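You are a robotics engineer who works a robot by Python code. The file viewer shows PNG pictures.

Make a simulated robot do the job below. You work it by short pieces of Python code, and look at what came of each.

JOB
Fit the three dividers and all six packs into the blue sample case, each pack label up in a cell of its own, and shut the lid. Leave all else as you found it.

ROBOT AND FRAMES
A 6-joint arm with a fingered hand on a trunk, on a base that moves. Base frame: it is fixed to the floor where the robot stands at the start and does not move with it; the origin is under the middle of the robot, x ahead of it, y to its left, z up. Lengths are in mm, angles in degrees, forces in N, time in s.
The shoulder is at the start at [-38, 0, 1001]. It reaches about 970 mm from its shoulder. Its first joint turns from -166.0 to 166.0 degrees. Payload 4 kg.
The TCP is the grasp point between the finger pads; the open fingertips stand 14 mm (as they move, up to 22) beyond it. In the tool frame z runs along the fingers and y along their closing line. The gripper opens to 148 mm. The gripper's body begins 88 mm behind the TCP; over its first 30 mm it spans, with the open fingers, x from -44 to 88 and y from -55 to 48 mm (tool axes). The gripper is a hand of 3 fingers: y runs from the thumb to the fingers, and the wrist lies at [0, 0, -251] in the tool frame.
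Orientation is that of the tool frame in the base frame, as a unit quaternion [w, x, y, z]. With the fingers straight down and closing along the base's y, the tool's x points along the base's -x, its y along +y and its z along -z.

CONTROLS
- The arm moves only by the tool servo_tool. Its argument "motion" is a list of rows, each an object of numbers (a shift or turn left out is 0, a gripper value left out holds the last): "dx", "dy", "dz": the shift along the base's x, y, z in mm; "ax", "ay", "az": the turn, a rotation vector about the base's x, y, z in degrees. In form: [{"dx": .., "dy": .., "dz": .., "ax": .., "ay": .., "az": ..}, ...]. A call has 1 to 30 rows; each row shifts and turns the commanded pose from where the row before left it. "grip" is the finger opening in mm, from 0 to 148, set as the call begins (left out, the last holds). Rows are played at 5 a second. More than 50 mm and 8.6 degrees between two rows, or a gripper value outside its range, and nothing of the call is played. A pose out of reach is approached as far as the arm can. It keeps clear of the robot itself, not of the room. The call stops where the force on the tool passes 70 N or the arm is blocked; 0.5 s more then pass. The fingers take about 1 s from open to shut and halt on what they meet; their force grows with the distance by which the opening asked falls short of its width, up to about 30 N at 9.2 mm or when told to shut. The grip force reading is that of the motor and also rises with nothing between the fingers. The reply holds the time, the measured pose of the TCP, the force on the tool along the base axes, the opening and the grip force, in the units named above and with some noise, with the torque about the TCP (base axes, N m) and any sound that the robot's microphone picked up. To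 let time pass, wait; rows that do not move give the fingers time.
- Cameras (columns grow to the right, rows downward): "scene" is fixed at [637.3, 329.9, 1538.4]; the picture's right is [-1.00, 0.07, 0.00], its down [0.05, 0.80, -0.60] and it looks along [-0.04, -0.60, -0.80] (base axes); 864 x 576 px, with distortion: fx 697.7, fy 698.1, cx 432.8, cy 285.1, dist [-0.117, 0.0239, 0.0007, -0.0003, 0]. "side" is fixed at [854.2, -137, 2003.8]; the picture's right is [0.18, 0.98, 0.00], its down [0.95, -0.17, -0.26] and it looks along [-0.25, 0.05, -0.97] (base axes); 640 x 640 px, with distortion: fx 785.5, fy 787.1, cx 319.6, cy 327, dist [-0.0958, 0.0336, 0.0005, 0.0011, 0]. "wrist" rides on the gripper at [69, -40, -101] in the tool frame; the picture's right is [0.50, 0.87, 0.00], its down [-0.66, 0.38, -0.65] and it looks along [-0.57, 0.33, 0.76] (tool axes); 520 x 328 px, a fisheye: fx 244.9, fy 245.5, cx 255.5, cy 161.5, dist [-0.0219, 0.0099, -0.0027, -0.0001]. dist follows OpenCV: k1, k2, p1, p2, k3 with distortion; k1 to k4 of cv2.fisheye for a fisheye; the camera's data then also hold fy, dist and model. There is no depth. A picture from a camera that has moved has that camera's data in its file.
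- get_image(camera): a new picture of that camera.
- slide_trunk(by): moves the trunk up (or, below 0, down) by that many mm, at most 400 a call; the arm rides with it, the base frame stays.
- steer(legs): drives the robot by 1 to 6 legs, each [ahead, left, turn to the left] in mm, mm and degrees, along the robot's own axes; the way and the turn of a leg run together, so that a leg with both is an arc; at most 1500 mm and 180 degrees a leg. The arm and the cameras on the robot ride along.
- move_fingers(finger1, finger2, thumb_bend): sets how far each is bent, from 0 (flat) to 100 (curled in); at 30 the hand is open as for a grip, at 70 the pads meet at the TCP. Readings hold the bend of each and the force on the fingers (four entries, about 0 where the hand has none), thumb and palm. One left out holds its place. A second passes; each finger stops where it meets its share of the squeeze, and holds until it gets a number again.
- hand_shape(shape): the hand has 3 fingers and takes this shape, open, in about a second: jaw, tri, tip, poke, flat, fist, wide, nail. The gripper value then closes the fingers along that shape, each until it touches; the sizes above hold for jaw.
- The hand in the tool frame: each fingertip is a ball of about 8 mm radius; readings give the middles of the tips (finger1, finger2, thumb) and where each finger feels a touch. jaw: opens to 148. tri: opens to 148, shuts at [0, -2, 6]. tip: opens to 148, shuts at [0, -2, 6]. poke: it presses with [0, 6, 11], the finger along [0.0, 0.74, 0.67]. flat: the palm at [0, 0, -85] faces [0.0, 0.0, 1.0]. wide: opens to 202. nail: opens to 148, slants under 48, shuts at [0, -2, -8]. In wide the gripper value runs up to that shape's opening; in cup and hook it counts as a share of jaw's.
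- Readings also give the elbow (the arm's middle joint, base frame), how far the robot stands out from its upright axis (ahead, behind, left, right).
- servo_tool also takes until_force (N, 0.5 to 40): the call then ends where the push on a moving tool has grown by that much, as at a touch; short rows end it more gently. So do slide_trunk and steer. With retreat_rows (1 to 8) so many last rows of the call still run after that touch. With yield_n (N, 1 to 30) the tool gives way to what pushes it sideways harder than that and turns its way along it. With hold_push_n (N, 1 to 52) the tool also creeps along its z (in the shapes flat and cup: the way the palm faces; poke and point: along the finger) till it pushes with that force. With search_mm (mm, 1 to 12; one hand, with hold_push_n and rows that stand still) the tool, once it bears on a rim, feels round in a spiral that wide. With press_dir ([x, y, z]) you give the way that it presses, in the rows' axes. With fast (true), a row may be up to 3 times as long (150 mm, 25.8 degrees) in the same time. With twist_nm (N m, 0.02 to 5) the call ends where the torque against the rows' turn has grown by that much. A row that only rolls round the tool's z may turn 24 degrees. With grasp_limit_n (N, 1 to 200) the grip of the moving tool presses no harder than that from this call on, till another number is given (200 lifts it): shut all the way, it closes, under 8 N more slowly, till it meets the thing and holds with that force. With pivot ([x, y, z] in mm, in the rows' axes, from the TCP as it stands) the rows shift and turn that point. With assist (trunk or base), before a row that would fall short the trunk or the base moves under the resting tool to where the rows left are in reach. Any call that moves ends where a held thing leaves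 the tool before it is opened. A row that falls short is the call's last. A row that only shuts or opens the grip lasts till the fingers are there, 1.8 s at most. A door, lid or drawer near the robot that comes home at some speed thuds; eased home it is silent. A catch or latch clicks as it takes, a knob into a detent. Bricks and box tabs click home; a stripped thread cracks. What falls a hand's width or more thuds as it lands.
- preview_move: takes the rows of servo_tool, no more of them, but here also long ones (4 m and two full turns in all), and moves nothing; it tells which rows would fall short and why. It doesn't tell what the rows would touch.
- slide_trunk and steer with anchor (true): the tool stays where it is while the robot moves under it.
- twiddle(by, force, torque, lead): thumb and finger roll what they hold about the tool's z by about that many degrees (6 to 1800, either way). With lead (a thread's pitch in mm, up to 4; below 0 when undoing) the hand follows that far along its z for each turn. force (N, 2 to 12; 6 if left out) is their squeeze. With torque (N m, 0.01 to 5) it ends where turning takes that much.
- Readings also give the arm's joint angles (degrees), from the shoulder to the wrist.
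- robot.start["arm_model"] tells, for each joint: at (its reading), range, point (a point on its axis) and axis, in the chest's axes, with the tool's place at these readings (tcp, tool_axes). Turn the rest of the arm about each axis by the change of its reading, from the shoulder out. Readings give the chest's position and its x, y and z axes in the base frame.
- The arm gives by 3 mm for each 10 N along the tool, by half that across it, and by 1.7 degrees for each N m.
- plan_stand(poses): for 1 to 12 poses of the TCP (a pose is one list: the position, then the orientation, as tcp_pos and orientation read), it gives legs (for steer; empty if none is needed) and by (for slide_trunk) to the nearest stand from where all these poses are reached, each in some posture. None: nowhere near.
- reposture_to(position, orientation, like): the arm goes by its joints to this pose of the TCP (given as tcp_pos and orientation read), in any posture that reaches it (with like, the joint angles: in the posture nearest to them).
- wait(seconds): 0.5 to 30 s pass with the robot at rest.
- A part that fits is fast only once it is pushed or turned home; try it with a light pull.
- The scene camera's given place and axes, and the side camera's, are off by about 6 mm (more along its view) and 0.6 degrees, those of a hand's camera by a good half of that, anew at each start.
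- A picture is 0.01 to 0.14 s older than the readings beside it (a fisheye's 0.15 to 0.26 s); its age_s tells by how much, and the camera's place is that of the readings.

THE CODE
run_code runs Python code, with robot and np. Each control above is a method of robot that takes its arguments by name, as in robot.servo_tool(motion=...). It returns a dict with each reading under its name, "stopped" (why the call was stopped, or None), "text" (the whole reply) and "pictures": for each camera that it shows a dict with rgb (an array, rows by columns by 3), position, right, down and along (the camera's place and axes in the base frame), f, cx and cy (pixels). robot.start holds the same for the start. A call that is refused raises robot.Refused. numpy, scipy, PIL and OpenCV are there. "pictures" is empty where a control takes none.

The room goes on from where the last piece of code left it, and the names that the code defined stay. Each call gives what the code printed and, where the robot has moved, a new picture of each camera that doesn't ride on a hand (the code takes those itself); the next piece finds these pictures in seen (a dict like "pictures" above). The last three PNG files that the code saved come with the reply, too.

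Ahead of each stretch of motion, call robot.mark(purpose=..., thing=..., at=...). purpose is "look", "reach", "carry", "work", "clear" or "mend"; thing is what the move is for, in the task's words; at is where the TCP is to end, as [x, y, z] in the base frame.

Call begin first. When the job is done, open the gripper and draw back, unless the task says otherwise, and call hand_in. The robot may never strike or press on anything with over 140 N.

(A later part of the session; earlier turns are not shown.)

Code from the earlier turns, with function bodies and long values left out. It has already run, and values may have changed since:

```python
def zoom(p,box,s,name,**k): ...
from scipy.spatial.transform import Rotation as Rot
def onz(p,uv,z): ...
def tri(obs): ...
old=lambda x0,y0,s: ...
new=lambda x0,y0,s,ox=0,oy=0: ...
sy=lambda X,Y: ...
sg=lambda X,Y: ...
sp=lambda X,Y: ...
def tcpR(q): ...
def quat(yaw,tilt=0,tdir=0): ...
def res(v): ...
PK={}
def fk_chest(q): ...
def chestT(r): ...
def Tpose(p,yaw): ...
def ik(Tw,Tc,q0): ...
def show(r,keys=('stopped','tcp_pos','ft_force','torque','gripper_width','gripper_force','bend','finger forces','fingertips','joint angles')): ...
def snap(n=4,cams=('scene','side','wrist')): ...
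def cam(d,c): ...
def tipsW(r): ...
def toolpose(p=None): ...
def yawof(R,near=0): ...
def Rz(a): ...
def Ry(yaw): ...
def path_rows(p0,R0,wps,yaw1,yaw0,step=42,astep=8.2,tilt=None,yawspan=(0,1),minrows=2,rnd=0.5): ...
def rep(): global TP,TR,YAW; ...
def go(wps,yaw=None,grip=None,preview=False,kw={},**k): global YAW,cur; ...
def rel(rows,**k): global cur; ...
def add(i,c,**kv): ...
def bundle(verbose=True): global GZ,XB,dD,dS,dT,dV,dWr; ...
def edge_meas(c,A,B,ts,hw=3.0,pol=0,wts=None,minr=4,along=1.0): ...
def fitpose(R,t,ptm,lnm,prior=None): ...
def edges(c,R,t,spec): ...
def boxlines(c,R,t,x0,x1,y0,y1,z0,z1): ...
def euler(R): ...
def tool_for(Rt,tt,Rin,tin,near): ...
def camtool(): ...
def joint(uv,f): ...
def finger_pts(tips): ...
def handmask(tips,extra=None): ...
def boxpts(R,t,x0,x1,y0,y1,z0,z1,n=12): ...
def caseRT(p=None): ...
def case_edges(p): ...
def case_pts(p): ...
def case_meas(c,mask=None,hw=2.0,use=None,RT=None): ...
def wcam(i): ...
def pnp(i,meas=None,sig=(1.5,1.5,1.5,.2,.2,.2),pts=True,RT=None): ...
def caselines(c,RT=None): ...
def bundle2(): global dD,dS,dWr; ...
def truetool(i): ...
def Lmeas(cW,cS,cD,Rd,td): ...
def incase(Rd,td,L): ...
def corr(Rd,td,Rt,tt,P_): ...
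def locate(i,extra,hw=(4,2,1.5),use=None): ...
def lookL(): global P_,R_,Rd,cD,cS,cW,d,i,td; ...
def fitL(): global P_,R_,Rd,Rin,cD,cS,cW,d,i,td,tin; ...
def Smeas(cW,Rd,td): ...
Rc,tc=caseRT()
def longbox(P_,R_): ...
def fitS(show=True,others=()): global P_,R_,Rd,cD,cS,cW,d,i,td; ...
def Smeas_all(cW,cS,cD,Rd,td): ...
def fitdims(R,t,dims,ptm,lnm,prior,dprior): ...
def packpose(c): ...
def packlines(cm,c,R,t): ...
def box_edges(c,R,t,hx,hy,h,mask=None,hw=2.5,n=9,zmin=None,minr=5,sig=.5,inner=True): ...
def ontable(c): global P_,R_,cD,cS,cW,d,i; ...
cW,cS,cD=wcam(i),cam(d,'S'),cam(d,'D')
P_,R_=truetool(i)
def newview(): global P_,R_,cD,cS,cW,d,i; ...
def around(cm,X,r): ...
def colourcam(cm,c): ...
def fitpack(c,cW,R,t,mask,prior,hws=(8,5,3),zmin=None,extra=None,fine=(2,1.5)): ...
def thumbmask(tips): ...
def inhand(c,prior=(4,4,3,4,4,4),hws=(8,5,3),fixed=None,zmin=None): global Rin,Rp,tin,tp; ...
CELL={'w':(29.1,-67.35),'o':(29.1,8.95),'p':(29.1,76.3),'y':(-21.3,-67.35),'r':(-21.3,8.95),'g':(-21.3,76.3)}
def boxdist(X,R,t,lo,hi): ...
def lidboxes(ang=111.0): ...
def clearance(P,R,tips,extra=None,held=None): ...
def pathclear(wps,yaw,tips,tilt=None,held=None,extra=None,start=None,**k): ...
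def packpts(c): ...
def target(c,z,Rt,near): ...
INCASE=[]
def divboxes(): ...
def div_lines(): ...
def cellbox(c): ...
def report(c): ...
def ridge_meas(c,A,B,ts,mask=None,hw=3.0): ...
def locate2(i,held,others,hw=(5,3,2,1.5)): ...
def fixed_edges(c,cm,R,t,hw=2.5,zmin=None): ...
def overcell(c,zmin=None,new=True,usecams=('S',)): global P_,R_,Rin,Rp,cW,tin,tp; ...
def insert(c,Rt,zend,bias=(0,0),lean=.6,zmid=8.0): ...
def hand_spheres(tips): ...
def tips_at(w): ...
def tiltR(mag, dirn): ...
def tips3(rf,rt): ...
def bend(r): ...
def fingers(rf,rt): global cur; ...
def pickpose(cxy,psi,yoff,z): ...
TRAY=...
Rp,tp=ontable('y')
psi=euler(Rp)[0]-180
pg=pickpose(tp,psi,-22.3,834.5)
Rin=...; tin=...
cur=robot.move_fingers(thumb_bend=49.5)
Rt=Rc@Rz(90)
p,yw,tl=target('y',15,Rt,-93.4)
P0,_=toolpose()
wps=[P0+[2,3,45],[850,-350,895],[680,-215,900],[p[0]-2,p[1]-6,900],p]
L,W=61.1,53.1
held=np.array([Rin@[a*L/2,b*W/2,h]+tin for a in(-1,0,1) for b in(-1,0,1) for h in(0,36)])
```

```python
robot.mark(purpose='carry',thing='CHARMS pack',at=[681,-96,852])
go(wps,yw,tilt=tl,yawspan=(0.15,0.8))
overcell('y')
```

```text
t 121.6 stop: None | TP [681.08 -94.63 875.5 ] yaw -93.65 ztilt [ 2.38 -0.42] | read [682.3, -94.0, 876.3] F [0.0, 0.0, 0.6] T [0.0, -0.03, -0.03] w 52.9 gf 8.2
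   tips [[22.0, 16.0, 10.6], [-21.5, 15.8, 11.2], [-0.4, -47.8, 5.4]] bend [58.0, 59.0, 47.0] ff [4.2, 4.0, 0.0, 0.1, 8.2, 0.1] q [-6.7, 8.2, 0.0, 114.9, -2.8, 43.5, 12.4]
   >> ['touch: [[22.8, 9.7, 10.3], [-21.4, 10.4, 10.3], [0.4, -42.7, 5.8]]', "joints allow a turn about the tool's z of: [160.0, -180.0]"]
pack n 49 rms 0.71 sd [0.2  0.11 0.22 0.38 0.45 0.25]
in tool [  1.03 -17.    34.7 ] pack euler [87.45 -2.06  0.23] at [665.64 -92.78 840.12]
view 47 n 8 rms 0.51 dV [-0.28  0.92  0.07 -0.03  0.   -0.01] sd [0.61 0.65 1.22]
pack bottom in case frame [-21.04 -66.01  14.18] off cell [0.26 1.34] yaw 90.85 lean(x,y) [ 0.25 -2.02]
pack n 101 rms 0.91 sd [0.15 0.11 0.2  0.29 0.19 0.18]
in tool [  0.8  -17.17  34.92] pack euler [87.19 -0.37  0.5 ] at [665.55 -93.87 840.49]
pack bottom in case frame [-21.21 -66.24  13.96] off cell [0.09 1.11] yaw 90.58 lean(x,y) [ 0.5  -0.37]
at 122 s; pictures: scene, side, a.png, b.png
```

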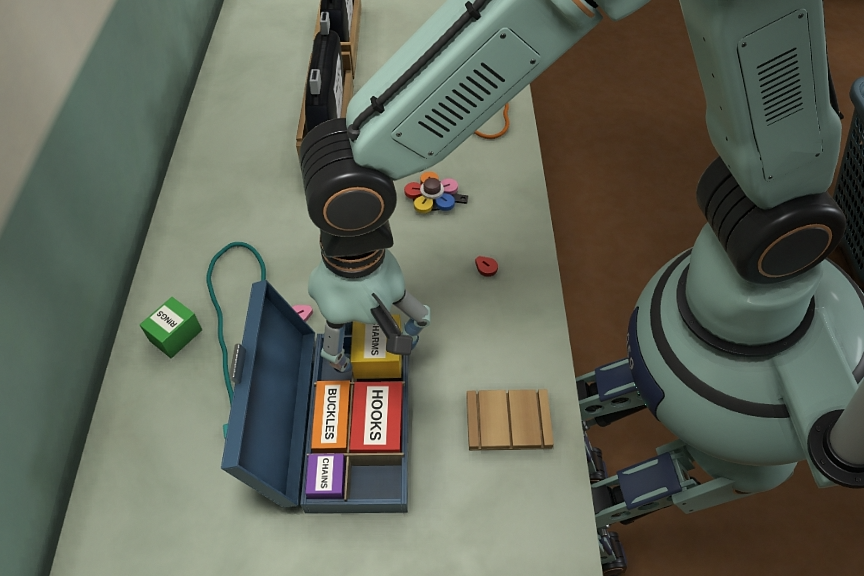

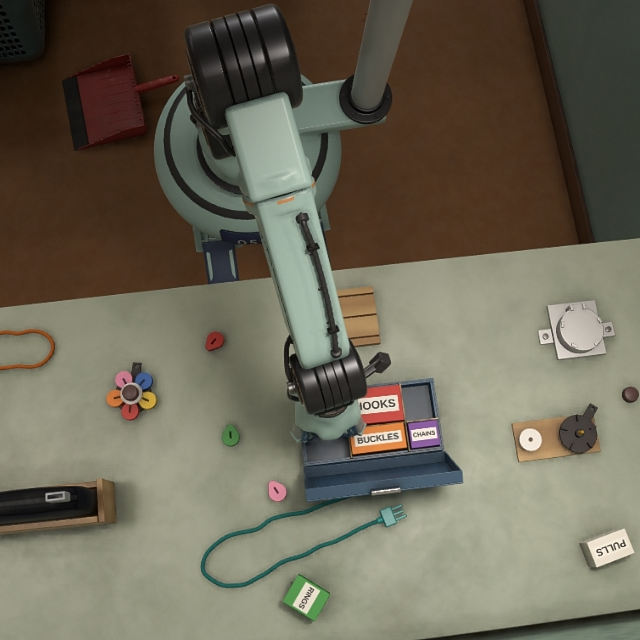

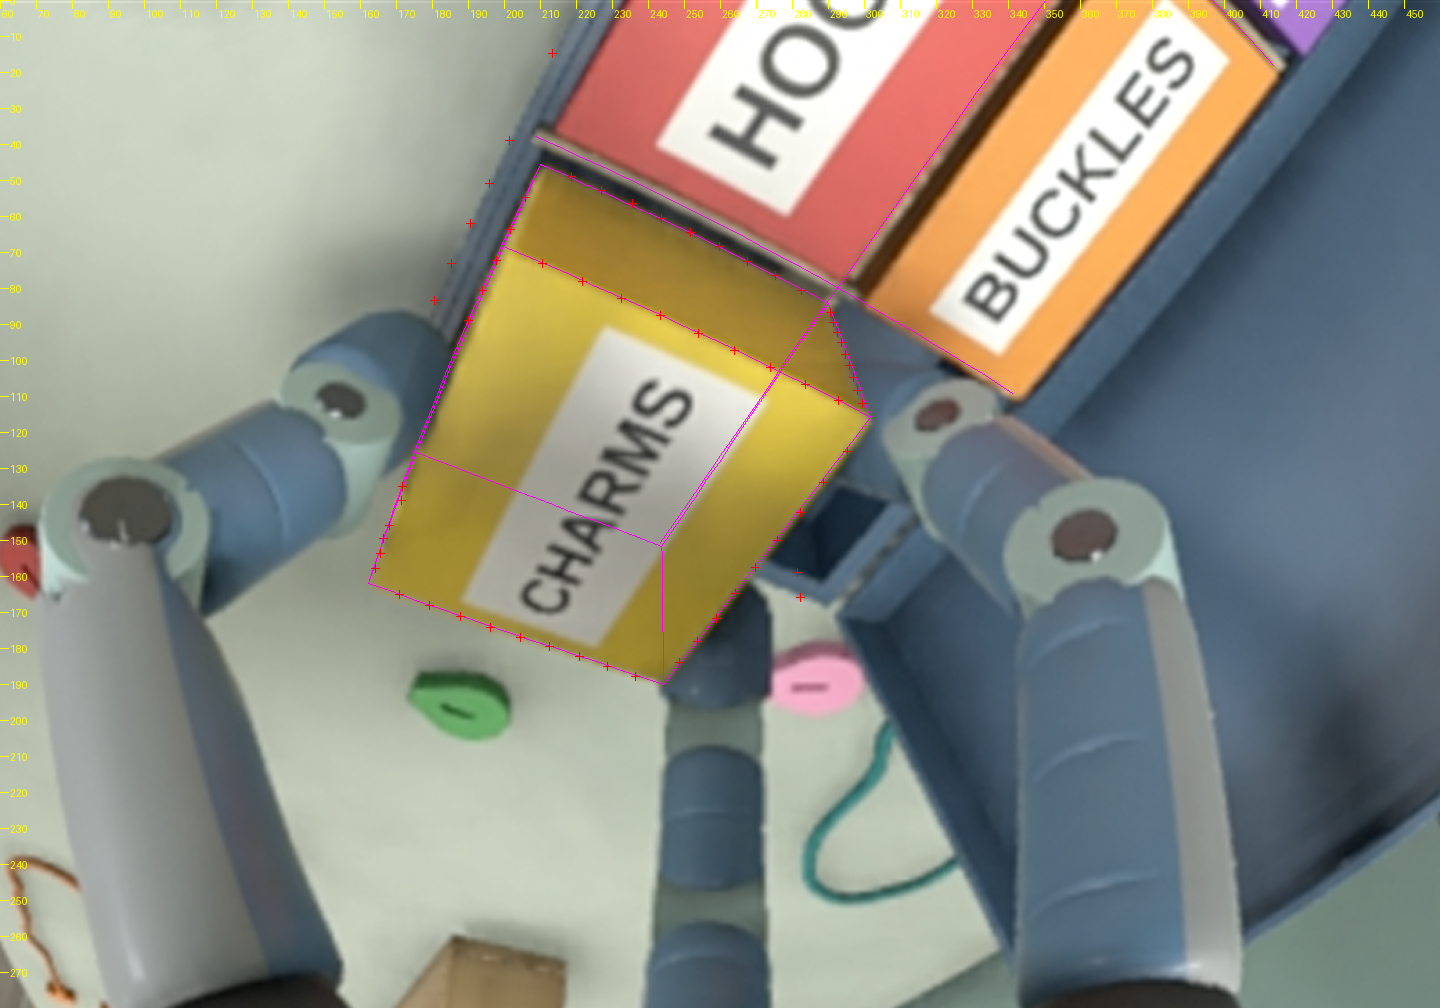

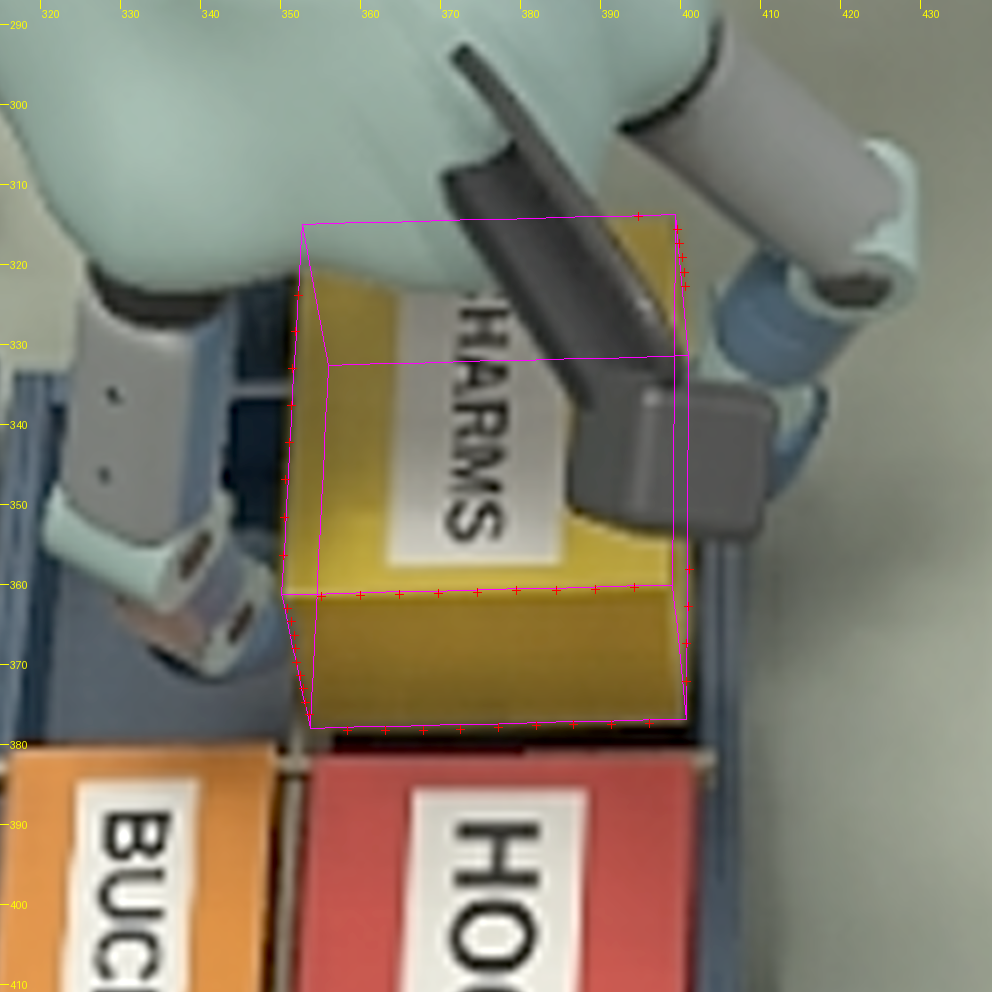

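```python
insert('y',Rt,-7.5,bias=(0,-0.3),lean=0.4,zmid=9.5)
overcell('y',zmin=tc[2]+9)
```

```text
[-0.31 -1.46 -4.4 ] [-0.16 -0.19 -0.58]
t 124.0 stop: None | TP [681.46 -96.46 855.41] yaw -94.24 ztilt [ 2.92 -0.4 ] | read [681.8, -97.2, 854.7] F [-0.7, 0.2, -0.6] T [0.0, -0.03, 0.0] w 52.9 gf 8.3
   tips [[22.0, 16.0, 10.6], [-21.5, 15.8, 11.2], [-0.4, -47.8, 5.4]] bend [58.0, 59.0, 47.0] ff [4.2, 4.1, 0.0, 0.0, 8.2, 0.1] q [-6.5, 10.1, 0.0, 116.5, -3.0, 39.5, 13.0]
   >> ['touch: [[21.9, 9.5, 9.8], [-20.7, 10.0, 10.1], [0.2, -42.6, 5.5]]', "joints allow a turn about the tool's z of: [160.0, -180.0]"]
pack n 28 rms 0.52 sd [0.45 0.26 0.4  0.54 0.66 0.42]
in tool [  0.66 -16.92  34.93] pack euler [86.78 -2.04 -0.21] at [666.44 -94.8  819.65]
view 48 n 10 rms 0.24 dV [-0.3   0.19  0.12 -0.01 -0.02  0.  ] sd [0.47 0.51 0.55]
pack bottom in case frame [-20.45 -67.51  -6.83] off cell [ 0.85 -0.16] yaw 90.16 lean(x,y) [-0.2  -2.02]
pack n 65 rms 1.09 sd [0.3  0.23 0.28 0.42 0.29 0.21]
in tool [ -0.08 -16.87  35.48] pack euler [86.55  0.34 -0.13] at [666.25 -95.93 819.16]
pack bottom in case frame [-20.39 -68.26  -7.38] off cell [ 0.91 -0.91] yaw 89.94 lean(x,y) [-0.13  0.34]
at 124 s; pictures: scene, side, a.png, b.png
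```

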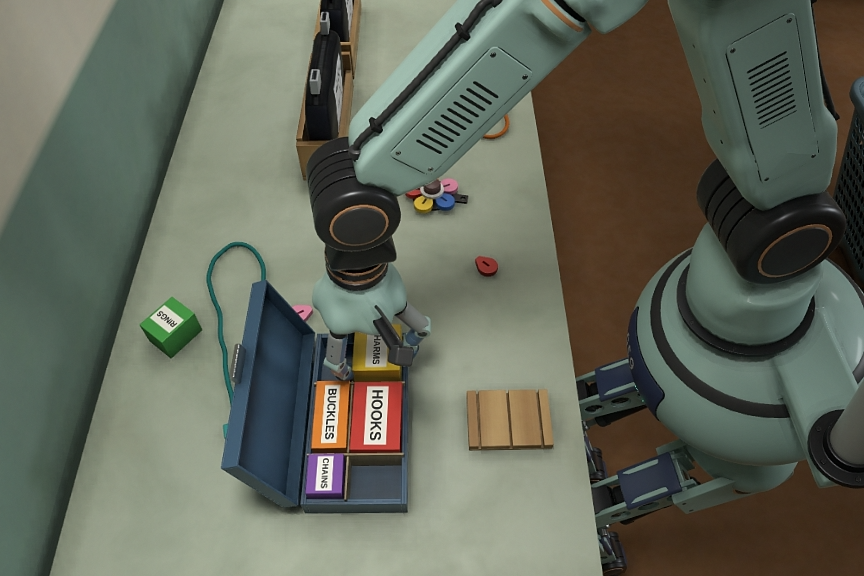

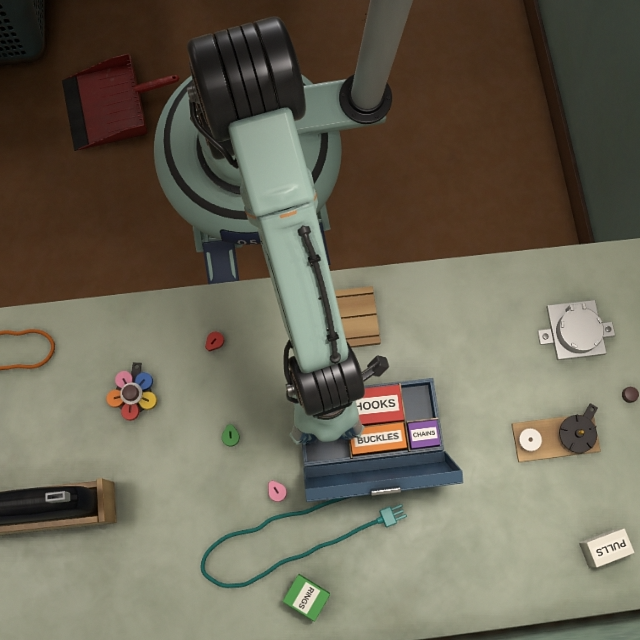

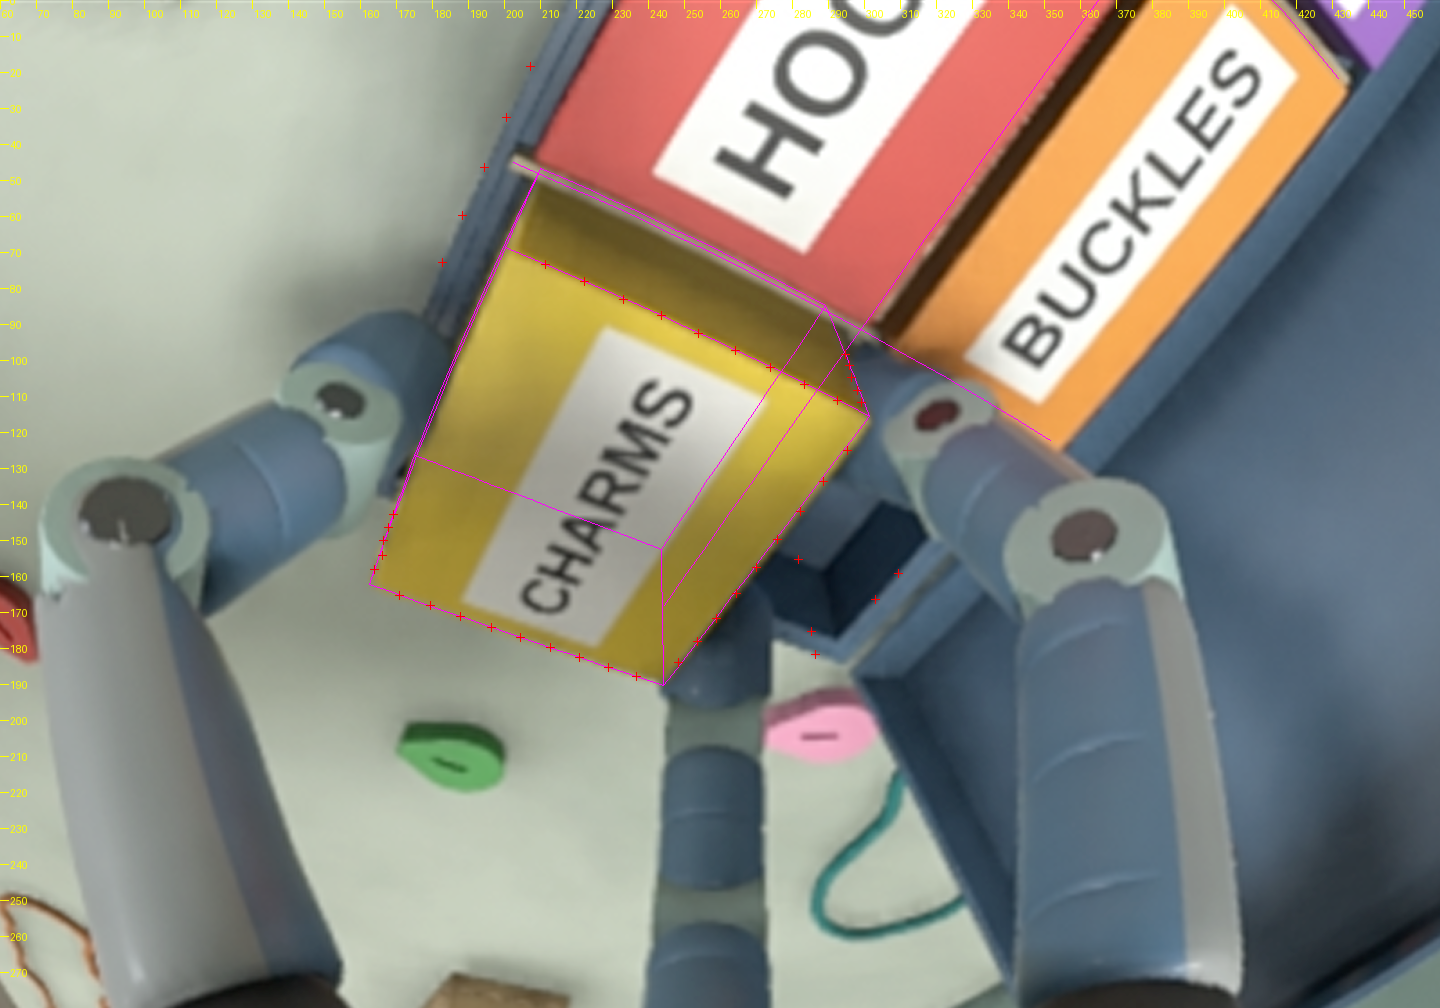

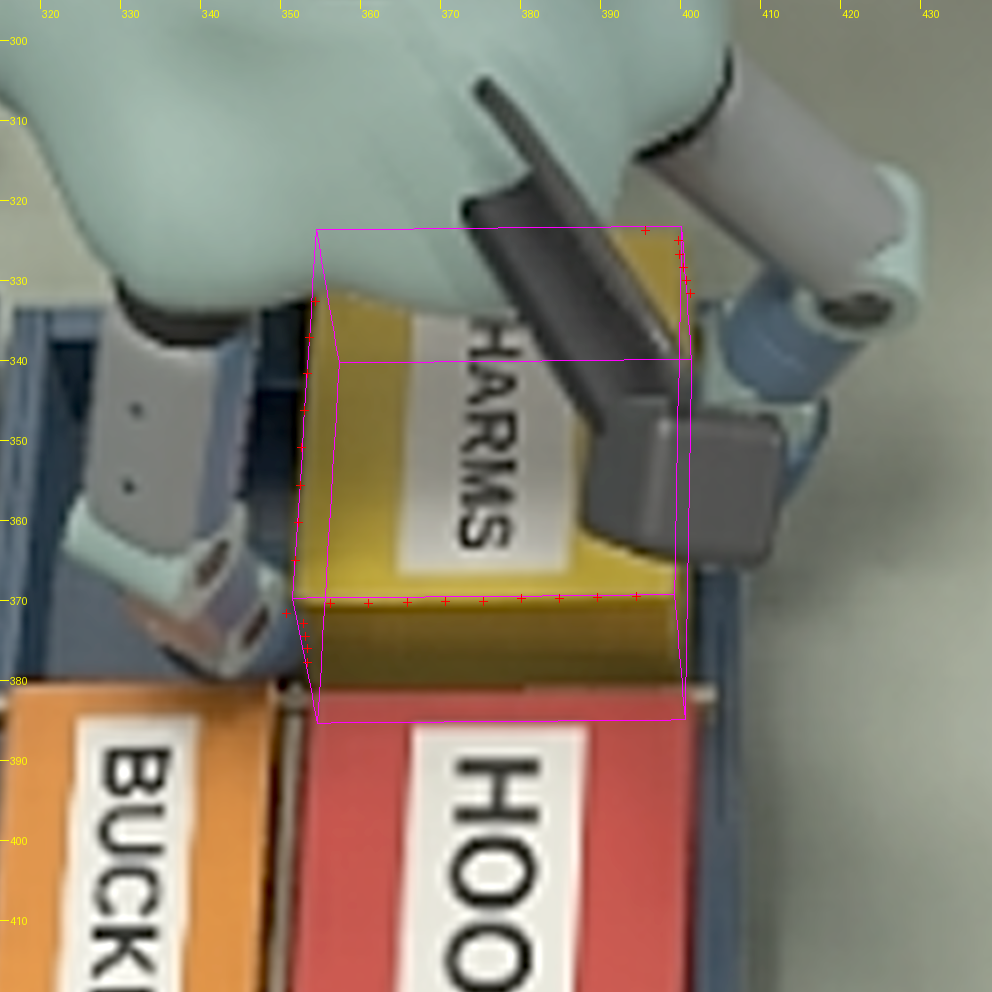

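```python
robot.mark(purpose='clear',thing='CHARMS pack',at=[682,-96,855])
cur=robot.move_fingers(finger1=56.5,finger2=56.5,thumb_bend=40.5); rep()
newview()
zoom(cW,(60,0,460,280),3.6,'a.png',gain=1.3,lines=packlines(cW,'y',Rc@Rz(90),tc+Rc@np.array([*CELL['y'],-23.5])))
psi=PK['g']['yaw']-90; pg=pickpose(PK['g']['c'],psi,-24.5,834.5); print(psi,pg)
wps=[[681,-100,895],[700,-240,905],[860,-260,905],[pg[0]-6,pg[1]-14,895],[pg[0],pg[1],872]]
pathclear(wps,psi,np.array(cur['fingertips']),extra=TRAY,yawspan=(0.2,0.9))
print(clearance(pg,Ry(psi),tips3(23,65)))
rows=go(wps,psi,preview=True,yawspan=(0.2,0.9))
```

```text
t 125.3 stop: None | TP [681.44 -96.65 855.8 ] yaw -94.26 ztilt [ 2.91 -0.39] | read [681.7, -97.3, 855.0] F [0.13, 0.07, -0.01] T [-0.01, 0.03, -0.02] w 73.0 gf 0.0
   tips [[30.6, 17.4, 7.7], [-31.2, 18.2, 8.3], [-0.4, -64.5, 5.6]] bend [55.0, 54.0, 42.0] ff [0.5, 0.1, 0.0, 0.0, 0.1, 0.1] q [-6.5, 10.1, 0.0, 116.4, -3.0, 39.5, 13.0]
   >> ['touch: [[37.4, 17.2, 13.0], -, -]']
-40.912691345328646 [ 939.73436468 -147.08141623  834.5       ]
13 rows; least room {'lidtop': 46.7, 'lidfront': 42.5, 'lidback': 37.4, 'lidm': 37.3, 'lidp': 125.5, 'handle': 70.6, 'tray': 139.6, 'pouch': 145.9, 'slider': 160.7}
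{'lidtop': 38.5, 'lidfront': 38.5, 'lidback': 129.2, 'lidm': 39.5, 'lidp': 182.9, 'handle': 67.6}
13 every row is in reach
fingertips at the last pose, as now bent (base frame): [[929.0, -114.0, 863.0], [975.0, -154.0, 864.0], [898.0, -195.0, 866.0]]
at 125 s; pictures: scene, side, a.png
```

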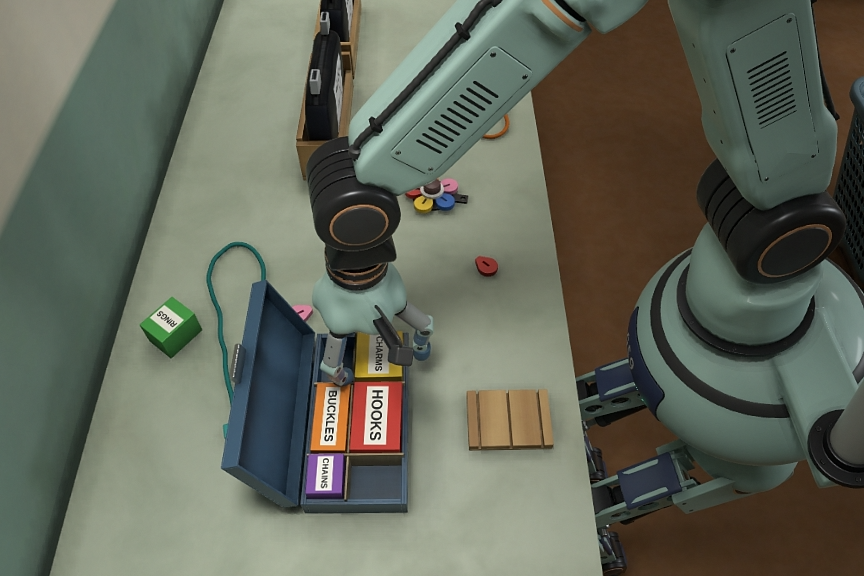

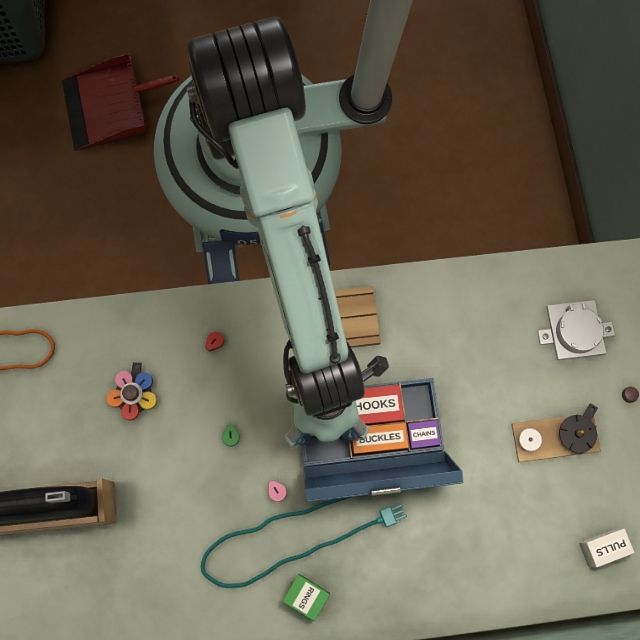

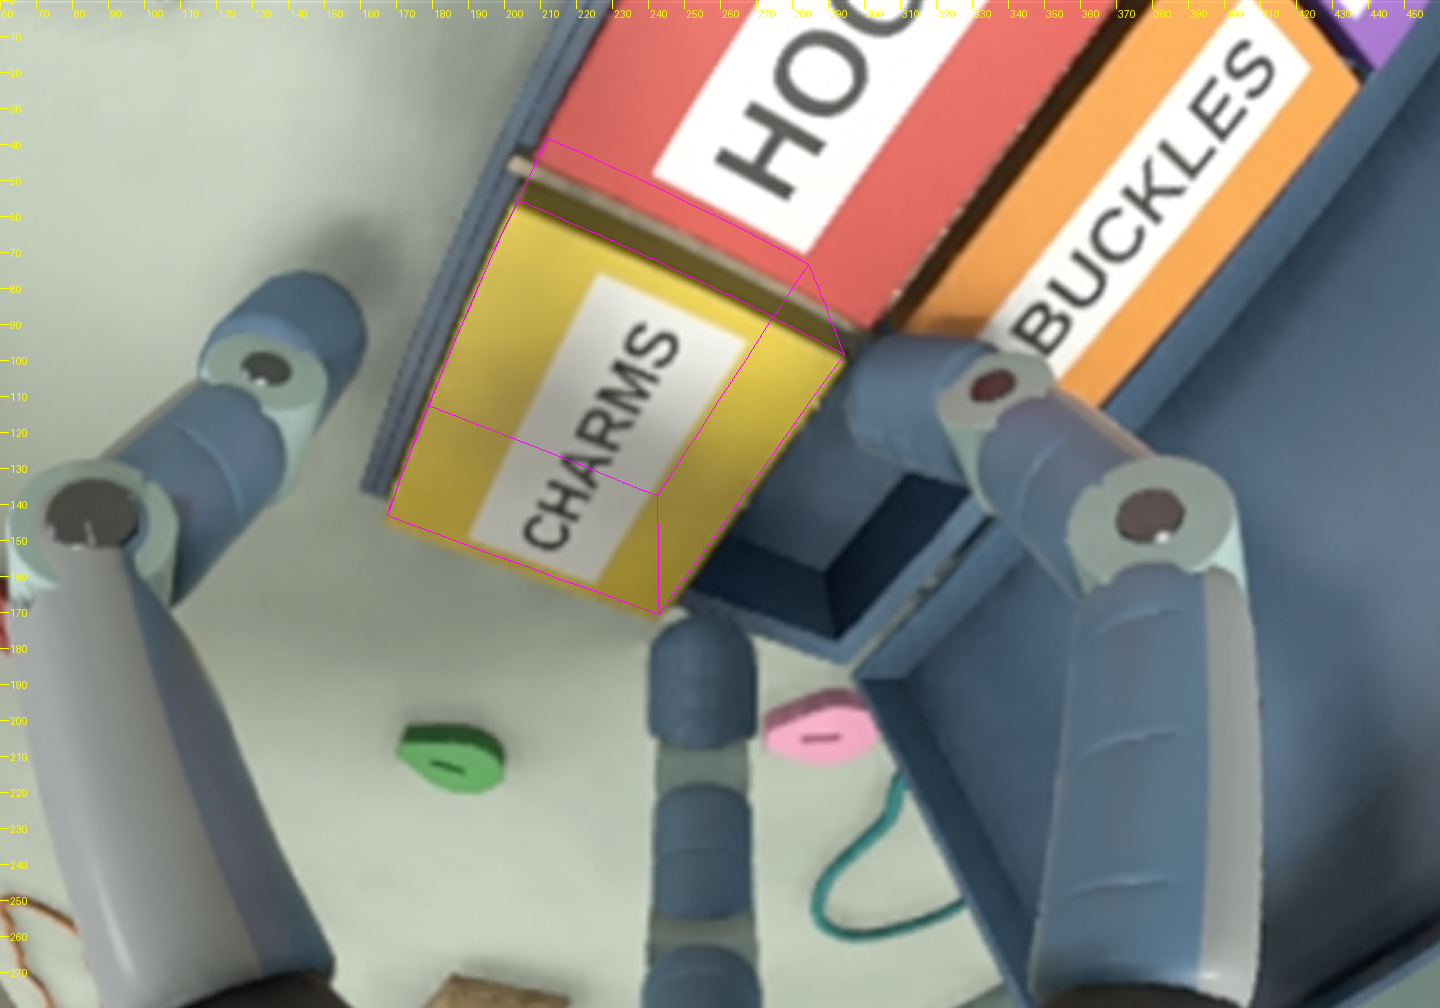

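```python
INCASE.append('y')
robot.mark(purpose='reach',thing='RINGS pack',at=[940,-147,835])
wps=[[681,-101,893],[710,-228,903],[865,-245,903],[pg[0]-6,pg[1]-14,893],[pg[0],pg[1],872]]
pathclear(wps,psi,np.array(cur['fingertips']),yawspan=(0.2,0.9))
go(wps,psi,yawspan=(0.2,0.9))
fingers(22,65)
newview(); Rp,tp=ontable('g')
```

```text
12 rows; least room {'lidtop': 33.1, 'lidfront': 28.3, 'lidback': 37.4, 'lidm': 28.3, 'lidp': 125.7, 'handle': 69.5}
t 128.2 stop: None | TP [ 939.96 -146.23  871.08] yaw -40.93 ztilt [ 0.26 -0.55] | read [939.7, -146.9, 871.0] F [-0.1, -0.4, 0.6] T [-0.01, -0.01, -0.01] w 72.0 gf 0.0
   tips [[29.7, 16.9, 5.2], [-28.9, 16.9, 6.2], [0.8, -64.8, 6.6]] bend [56.0, 56.0, 42.0] ff [0.0, 0.1, 0.0, 0.0, 0.0, 0.0] q [0.5, 52.3, 0.0, 34.7, -0.4, 81.7, -49.2]
   >> ["joints allow a turn about the tool's z of: [220.0, -120.0]"]
t 129.3 stop: None | TP [ 940.2  -146.4   871.28] yaw -40.96 ztilt [ 0.35 -0.5 ] | read [939.9, -147.1, 871.2] F [0.05, -0.14, -0.03] T [0.01, -0.02, 0.06] w 67.0 gf 0.1
   tips [[19.9, 12.1, 5.6], [-20.0, 11.5, 6.0], [0.0, -67.8, 6.0]] bend [62.0, 62.0, 40.0] ff [0.0, 0.0, 0.1, 0.0, 0.0, 0.0] q [0.5, 52.1, 0.0, 34.9, -0.3, 81.5, -49.2]
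pack n 63 rms 0.48 sd [0.08 0.12 0.22 0.05 0.05 0.26]
pack at [ 923.88 -165.52  799.77] [49.2  0.  -0. ] was [ 923.7 -165.6] 49.1
at 129 s; pictures: scene, side, a.png
```

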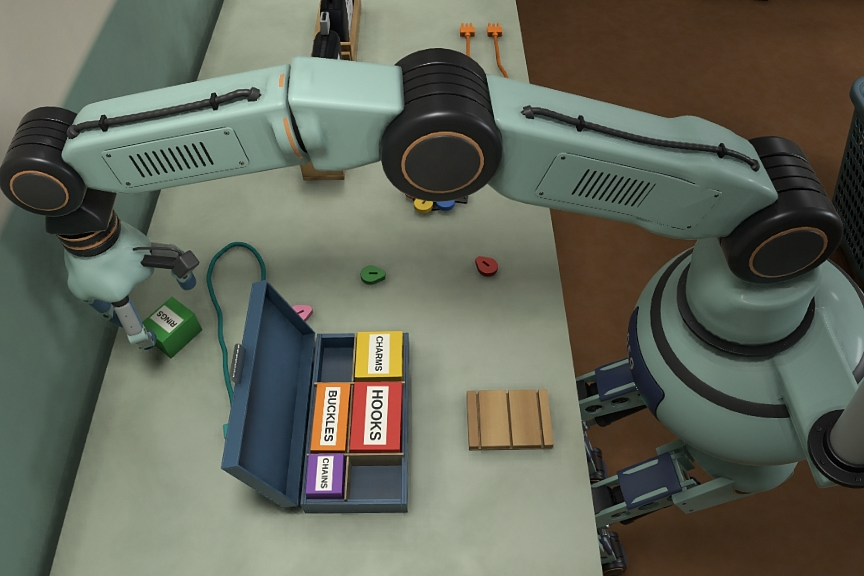

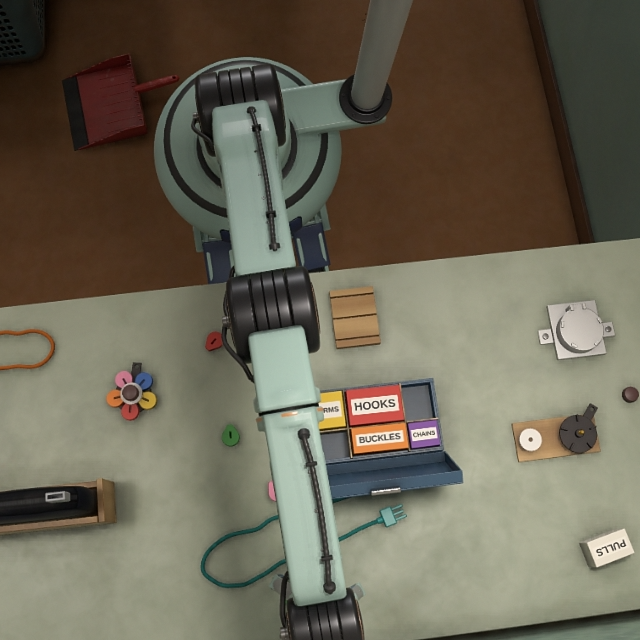

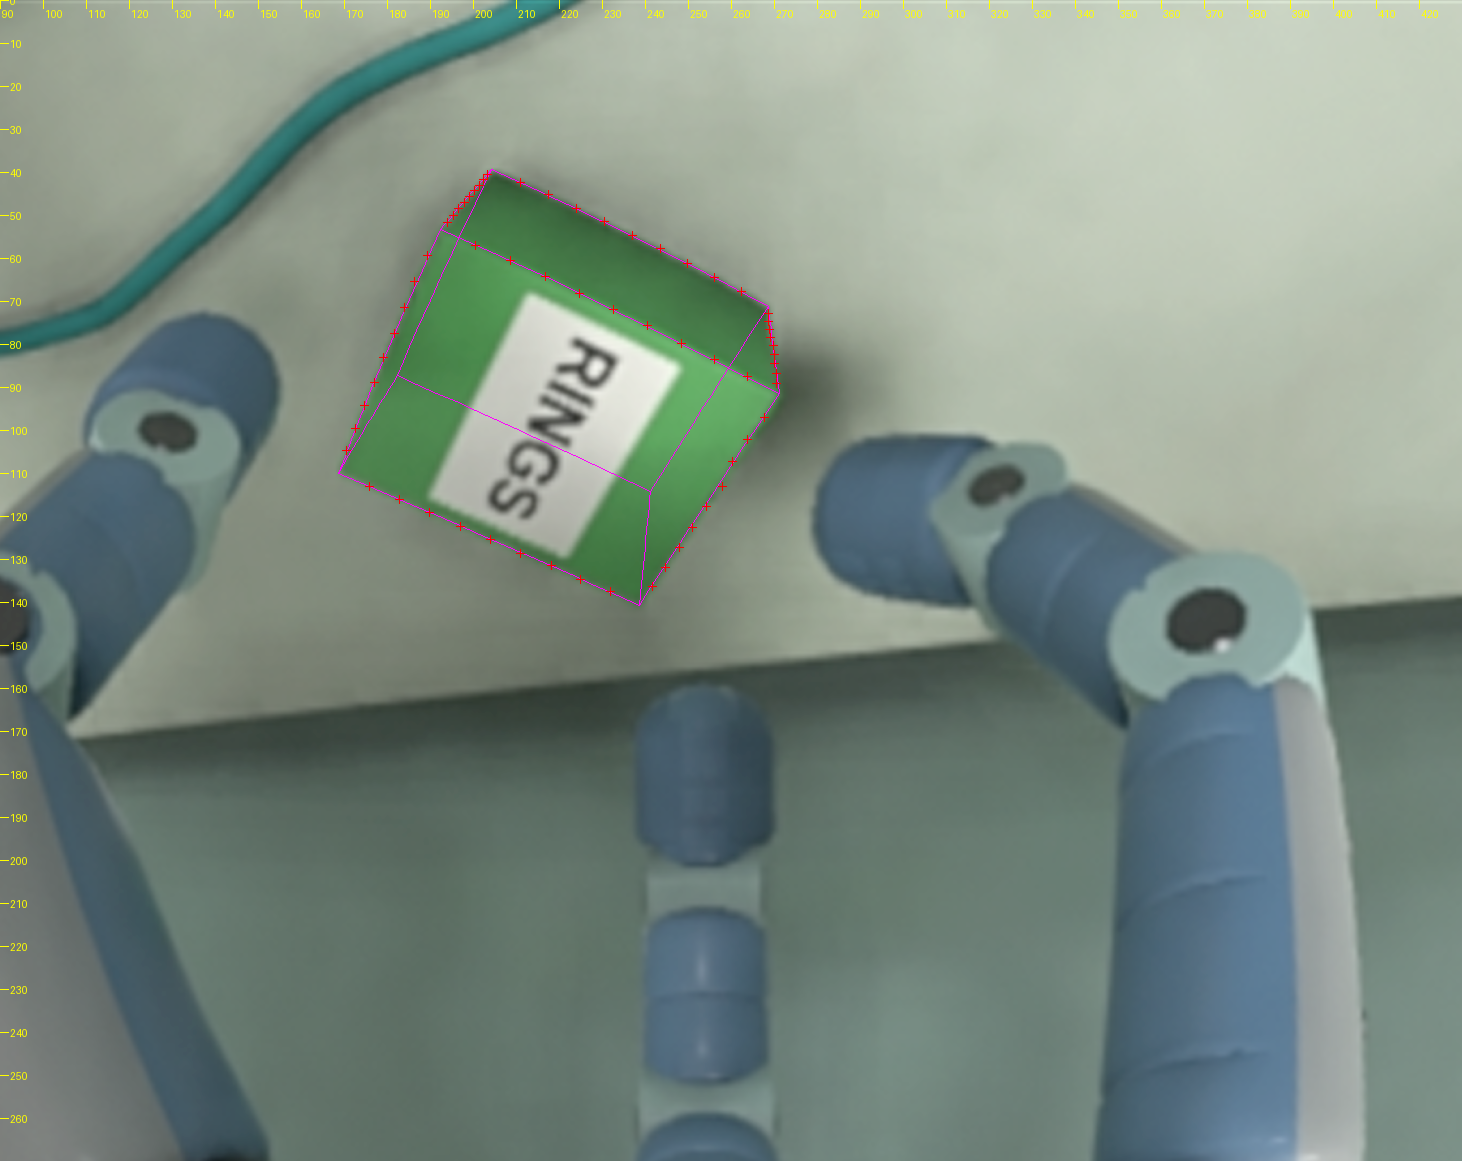

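```python
psi=euler(Rp)[0]-90
pg=pickpose(tp,psi,-26.0,836.0); print(pg)
go([[pg[0],pg[1],856],pg],psi,step=16,kw=dict(until_force=4))
if not cur['stopped']:
    cur=robot.move_fingers(finger1=71,finger2=71,thumb_bend=49); rep()
    newview(); Rin=R_.T@Rp; tin=R_.T@(tp-P_); print(tin)
    tin[1]=cur['fingertips'][2][1]+5.7+52.9/2
    ln=inhand('g',prior=(2,2,1.5,2,2,2),hws=(5,3))
    zoom(cW,(60,0,460,280),3.6,'a.png',gain=1.3,lines=packlines(cW,'g',Rp,tp),pts=[q[1] for q in ln])
```

```text
[ 940.86667949 -145.83877376  836.        ]
t 131.3 stop: None | TP [ 941.47 -146.55  835.52] yaw -40.91 ztilt [-0.13  0.22] | read [941.2, -146.9, 835.9] F [0.5, 0.1, 0.2] T [0.04, 0.03, -0.04] w 66.7 gf 0.0
   tips [[19.9, 12.1, 5.6], [-20.0, 11.5, 6.0], [0.0, -67.8, 6.0]] bend [62.0, 62.0, 40.0] ff [0.0, 0.1, 0.1, 0.1, 0.0, 0.0] q [0.7, 54.1, 0.0, 36.7, 0.3, 78.2, -49.5]
   >> ["joints allow a turn about the tool's z of: [220.0, -120.0]"]
t 132.4 stop: None | TP [ 939.6  -148.03  837.15] yaw -41.02 ztilt [0.07 0.03] | read [941.6, -147.1, 836.9] F [-0.21, -0.17, 0.67] T [0.01, 0.03, 0.02] w 52.3 gf 8.1
   tips [[16.8, 13.1, 7.8], [-17.4, 12.6, 7.2], [0.1, -51.5, 6.8]] bend [62.0, 63.0, 47.0] ff [3.8, 3.6, 0.0, 0.0, 8.2, 0.1] q [0.7, 54.1, 0.0, 36.5, 0.2, 78.3, -49.5]
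   >> ['touch: [[16.8, 6.5, 7.6], [-16.6, 7.0, 7.2], [-0.1, -46.2, 7.6]]']
[  0.39988864 -23.56195585  37.3544727 ]
pack n 52 rms 0.84 sd [0.22 0.17 0.22 0.31 0.45 0.35]
in tool [  1.03 -20.13  36.99] pack euler [49.57  1.22  4.64] at [ 925.65 -162.52  800.13]
at 132 s; pictures: scene, side, a.png
```

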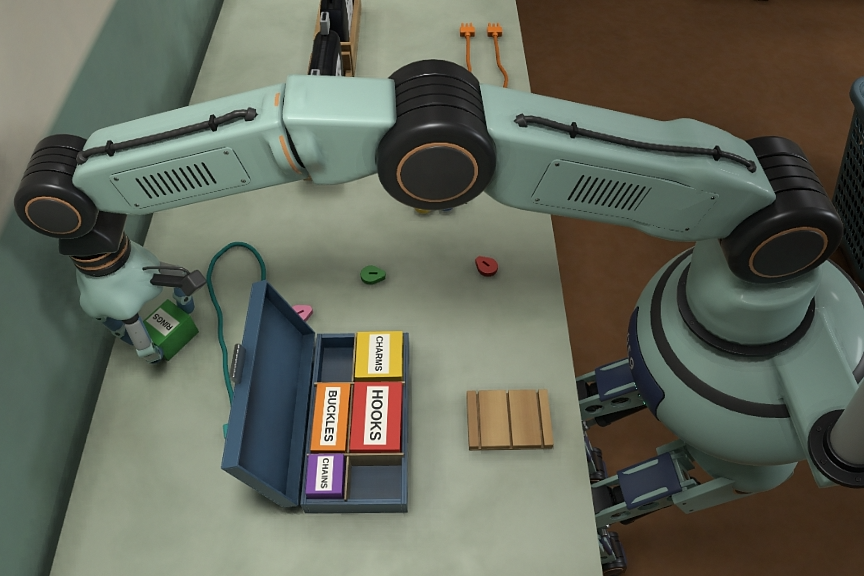

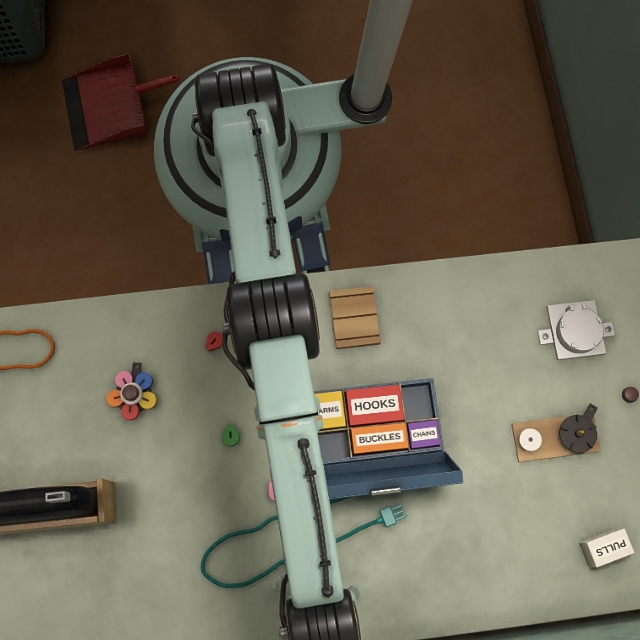

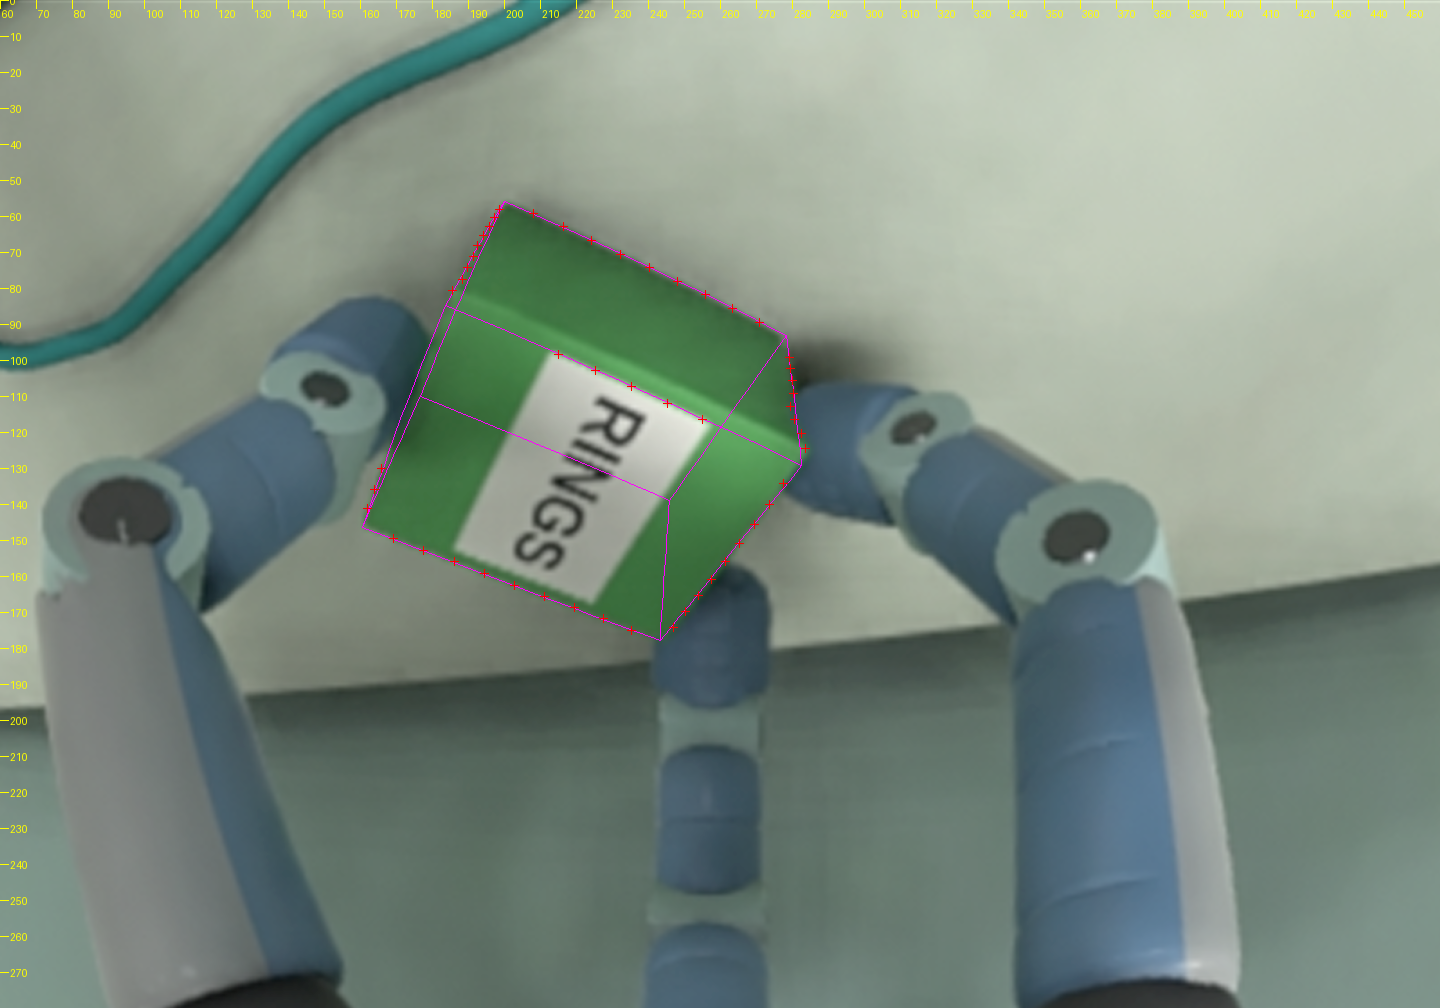

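```python
import cv2
_be=box_edges
def labelmask(c):
    a=c['rgb'].astype(np.float32); ch=(a+4)/(a+4).sum(2,keepdims=True)
    return (np.abs(ch-1/3).max(2)<0.03)&(a.mean(2)>120)
def box_edges(c,R,t,hx,hy,h,mask=None,hw=2.5,n=9,zmin=None,minr=5,sig=.5,inner=True):
    out=_be(c,R,t,hx,hy,h,mask,hw,n,zmin,minr,sig,inner)
    if not inner or not NOLABEL: return out
    lm=cv2.dilate(labelmask(c).astype(np.uint8),np.ones((3,3),np.uint8))>0
    return [m for m in out if not(m[4]>sig*1.2 and lm[int(round(m[1][1])),int(round(m[1][0]))])]
NOLABEL=True
Rin=R_.T@Rz(49.2)@Rot.from_euler('y',3,degrees=True).as_matrix(); tin=np.array([.6,-20,37.])
ln=inhand('g',prior=(2,2,1.5,2,2,2),hws=(4,3))
zoom(cW,(120,30,330,200),6,'a.png',gain=1.3,lines=packlines(cW,'g',Rp,tp),pts=[q[1] for q in ln])
Rt=Rc@Rz(0)
p,yw,tl=target('g',16,Rt,-93.4); print(p,yw,tl)
P0,_=toolpose()
held=np.array([Rin@[a*52.9/2,b*43.3/2,h]+tin for a in(-1,0,1) for b in(-1,0,1) for h in(0,36)])
print(held.shape)
for wps,ys in [([P0+[-4,-8,50],[860,-235,900],[700,-220,903],[p[0]-8,p[1]-30,903],p+[-1,-1,16],p],(0.1,0.6)),
               ([P0+[-15,0,70],[860,-100,1000],[740,10,1000],p+[0,0,50],p],(0.1,0.8)),]:
    pathclear(wps,yw,np.array(cur['fingertips']),tl,held=held,yawspan=ys)
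    rows=go(wps,yw,tilt=tl,preview=True,yawspan=ys)
```

```text
pack n 54 rms 0.51 sd [0.21 0.15 0.21 0.24 0.4  0.26]
in tool [  0.38 -20.57  36.67] pack euler [48.87  2.04  0.19] at [ 925.86 -163.28  800.46]
[693.04314944  47.09891052 879.93573844] -93.28350146944882 [-0.34285299 -2.09571993  0.00409661]
(18, 3)
15 rows; least room {'lidtop': 28.3, 'lidfront': 24.6, 'lidback': 45.2, 'lidm': 24.6, 'lidp': 46.4, 'handle': 64.4}
15 every row is in reach
fingertips at the last pose, as now bent (base frame): [[708.0, 65.0, 871.0], [706.0, 31.0, 872.0], [642.0, 52.0, 871.0]]
13 rows; least room {'lidtop': 24.5, 'lidfront': 24.4, 'lidback': 49.0, 'lidm': 35.6, 'lidp': 46.4, 'handle': 16.1}
13 every row is in reach
fingertips at the last pose, as now bent (base frame): [[708.0, 65.0, 871.0], [706.0, 31.0, 872.0], [642.0, 52.0, 871.0]]
at 132 s; pictures: scene, side, a.png
```

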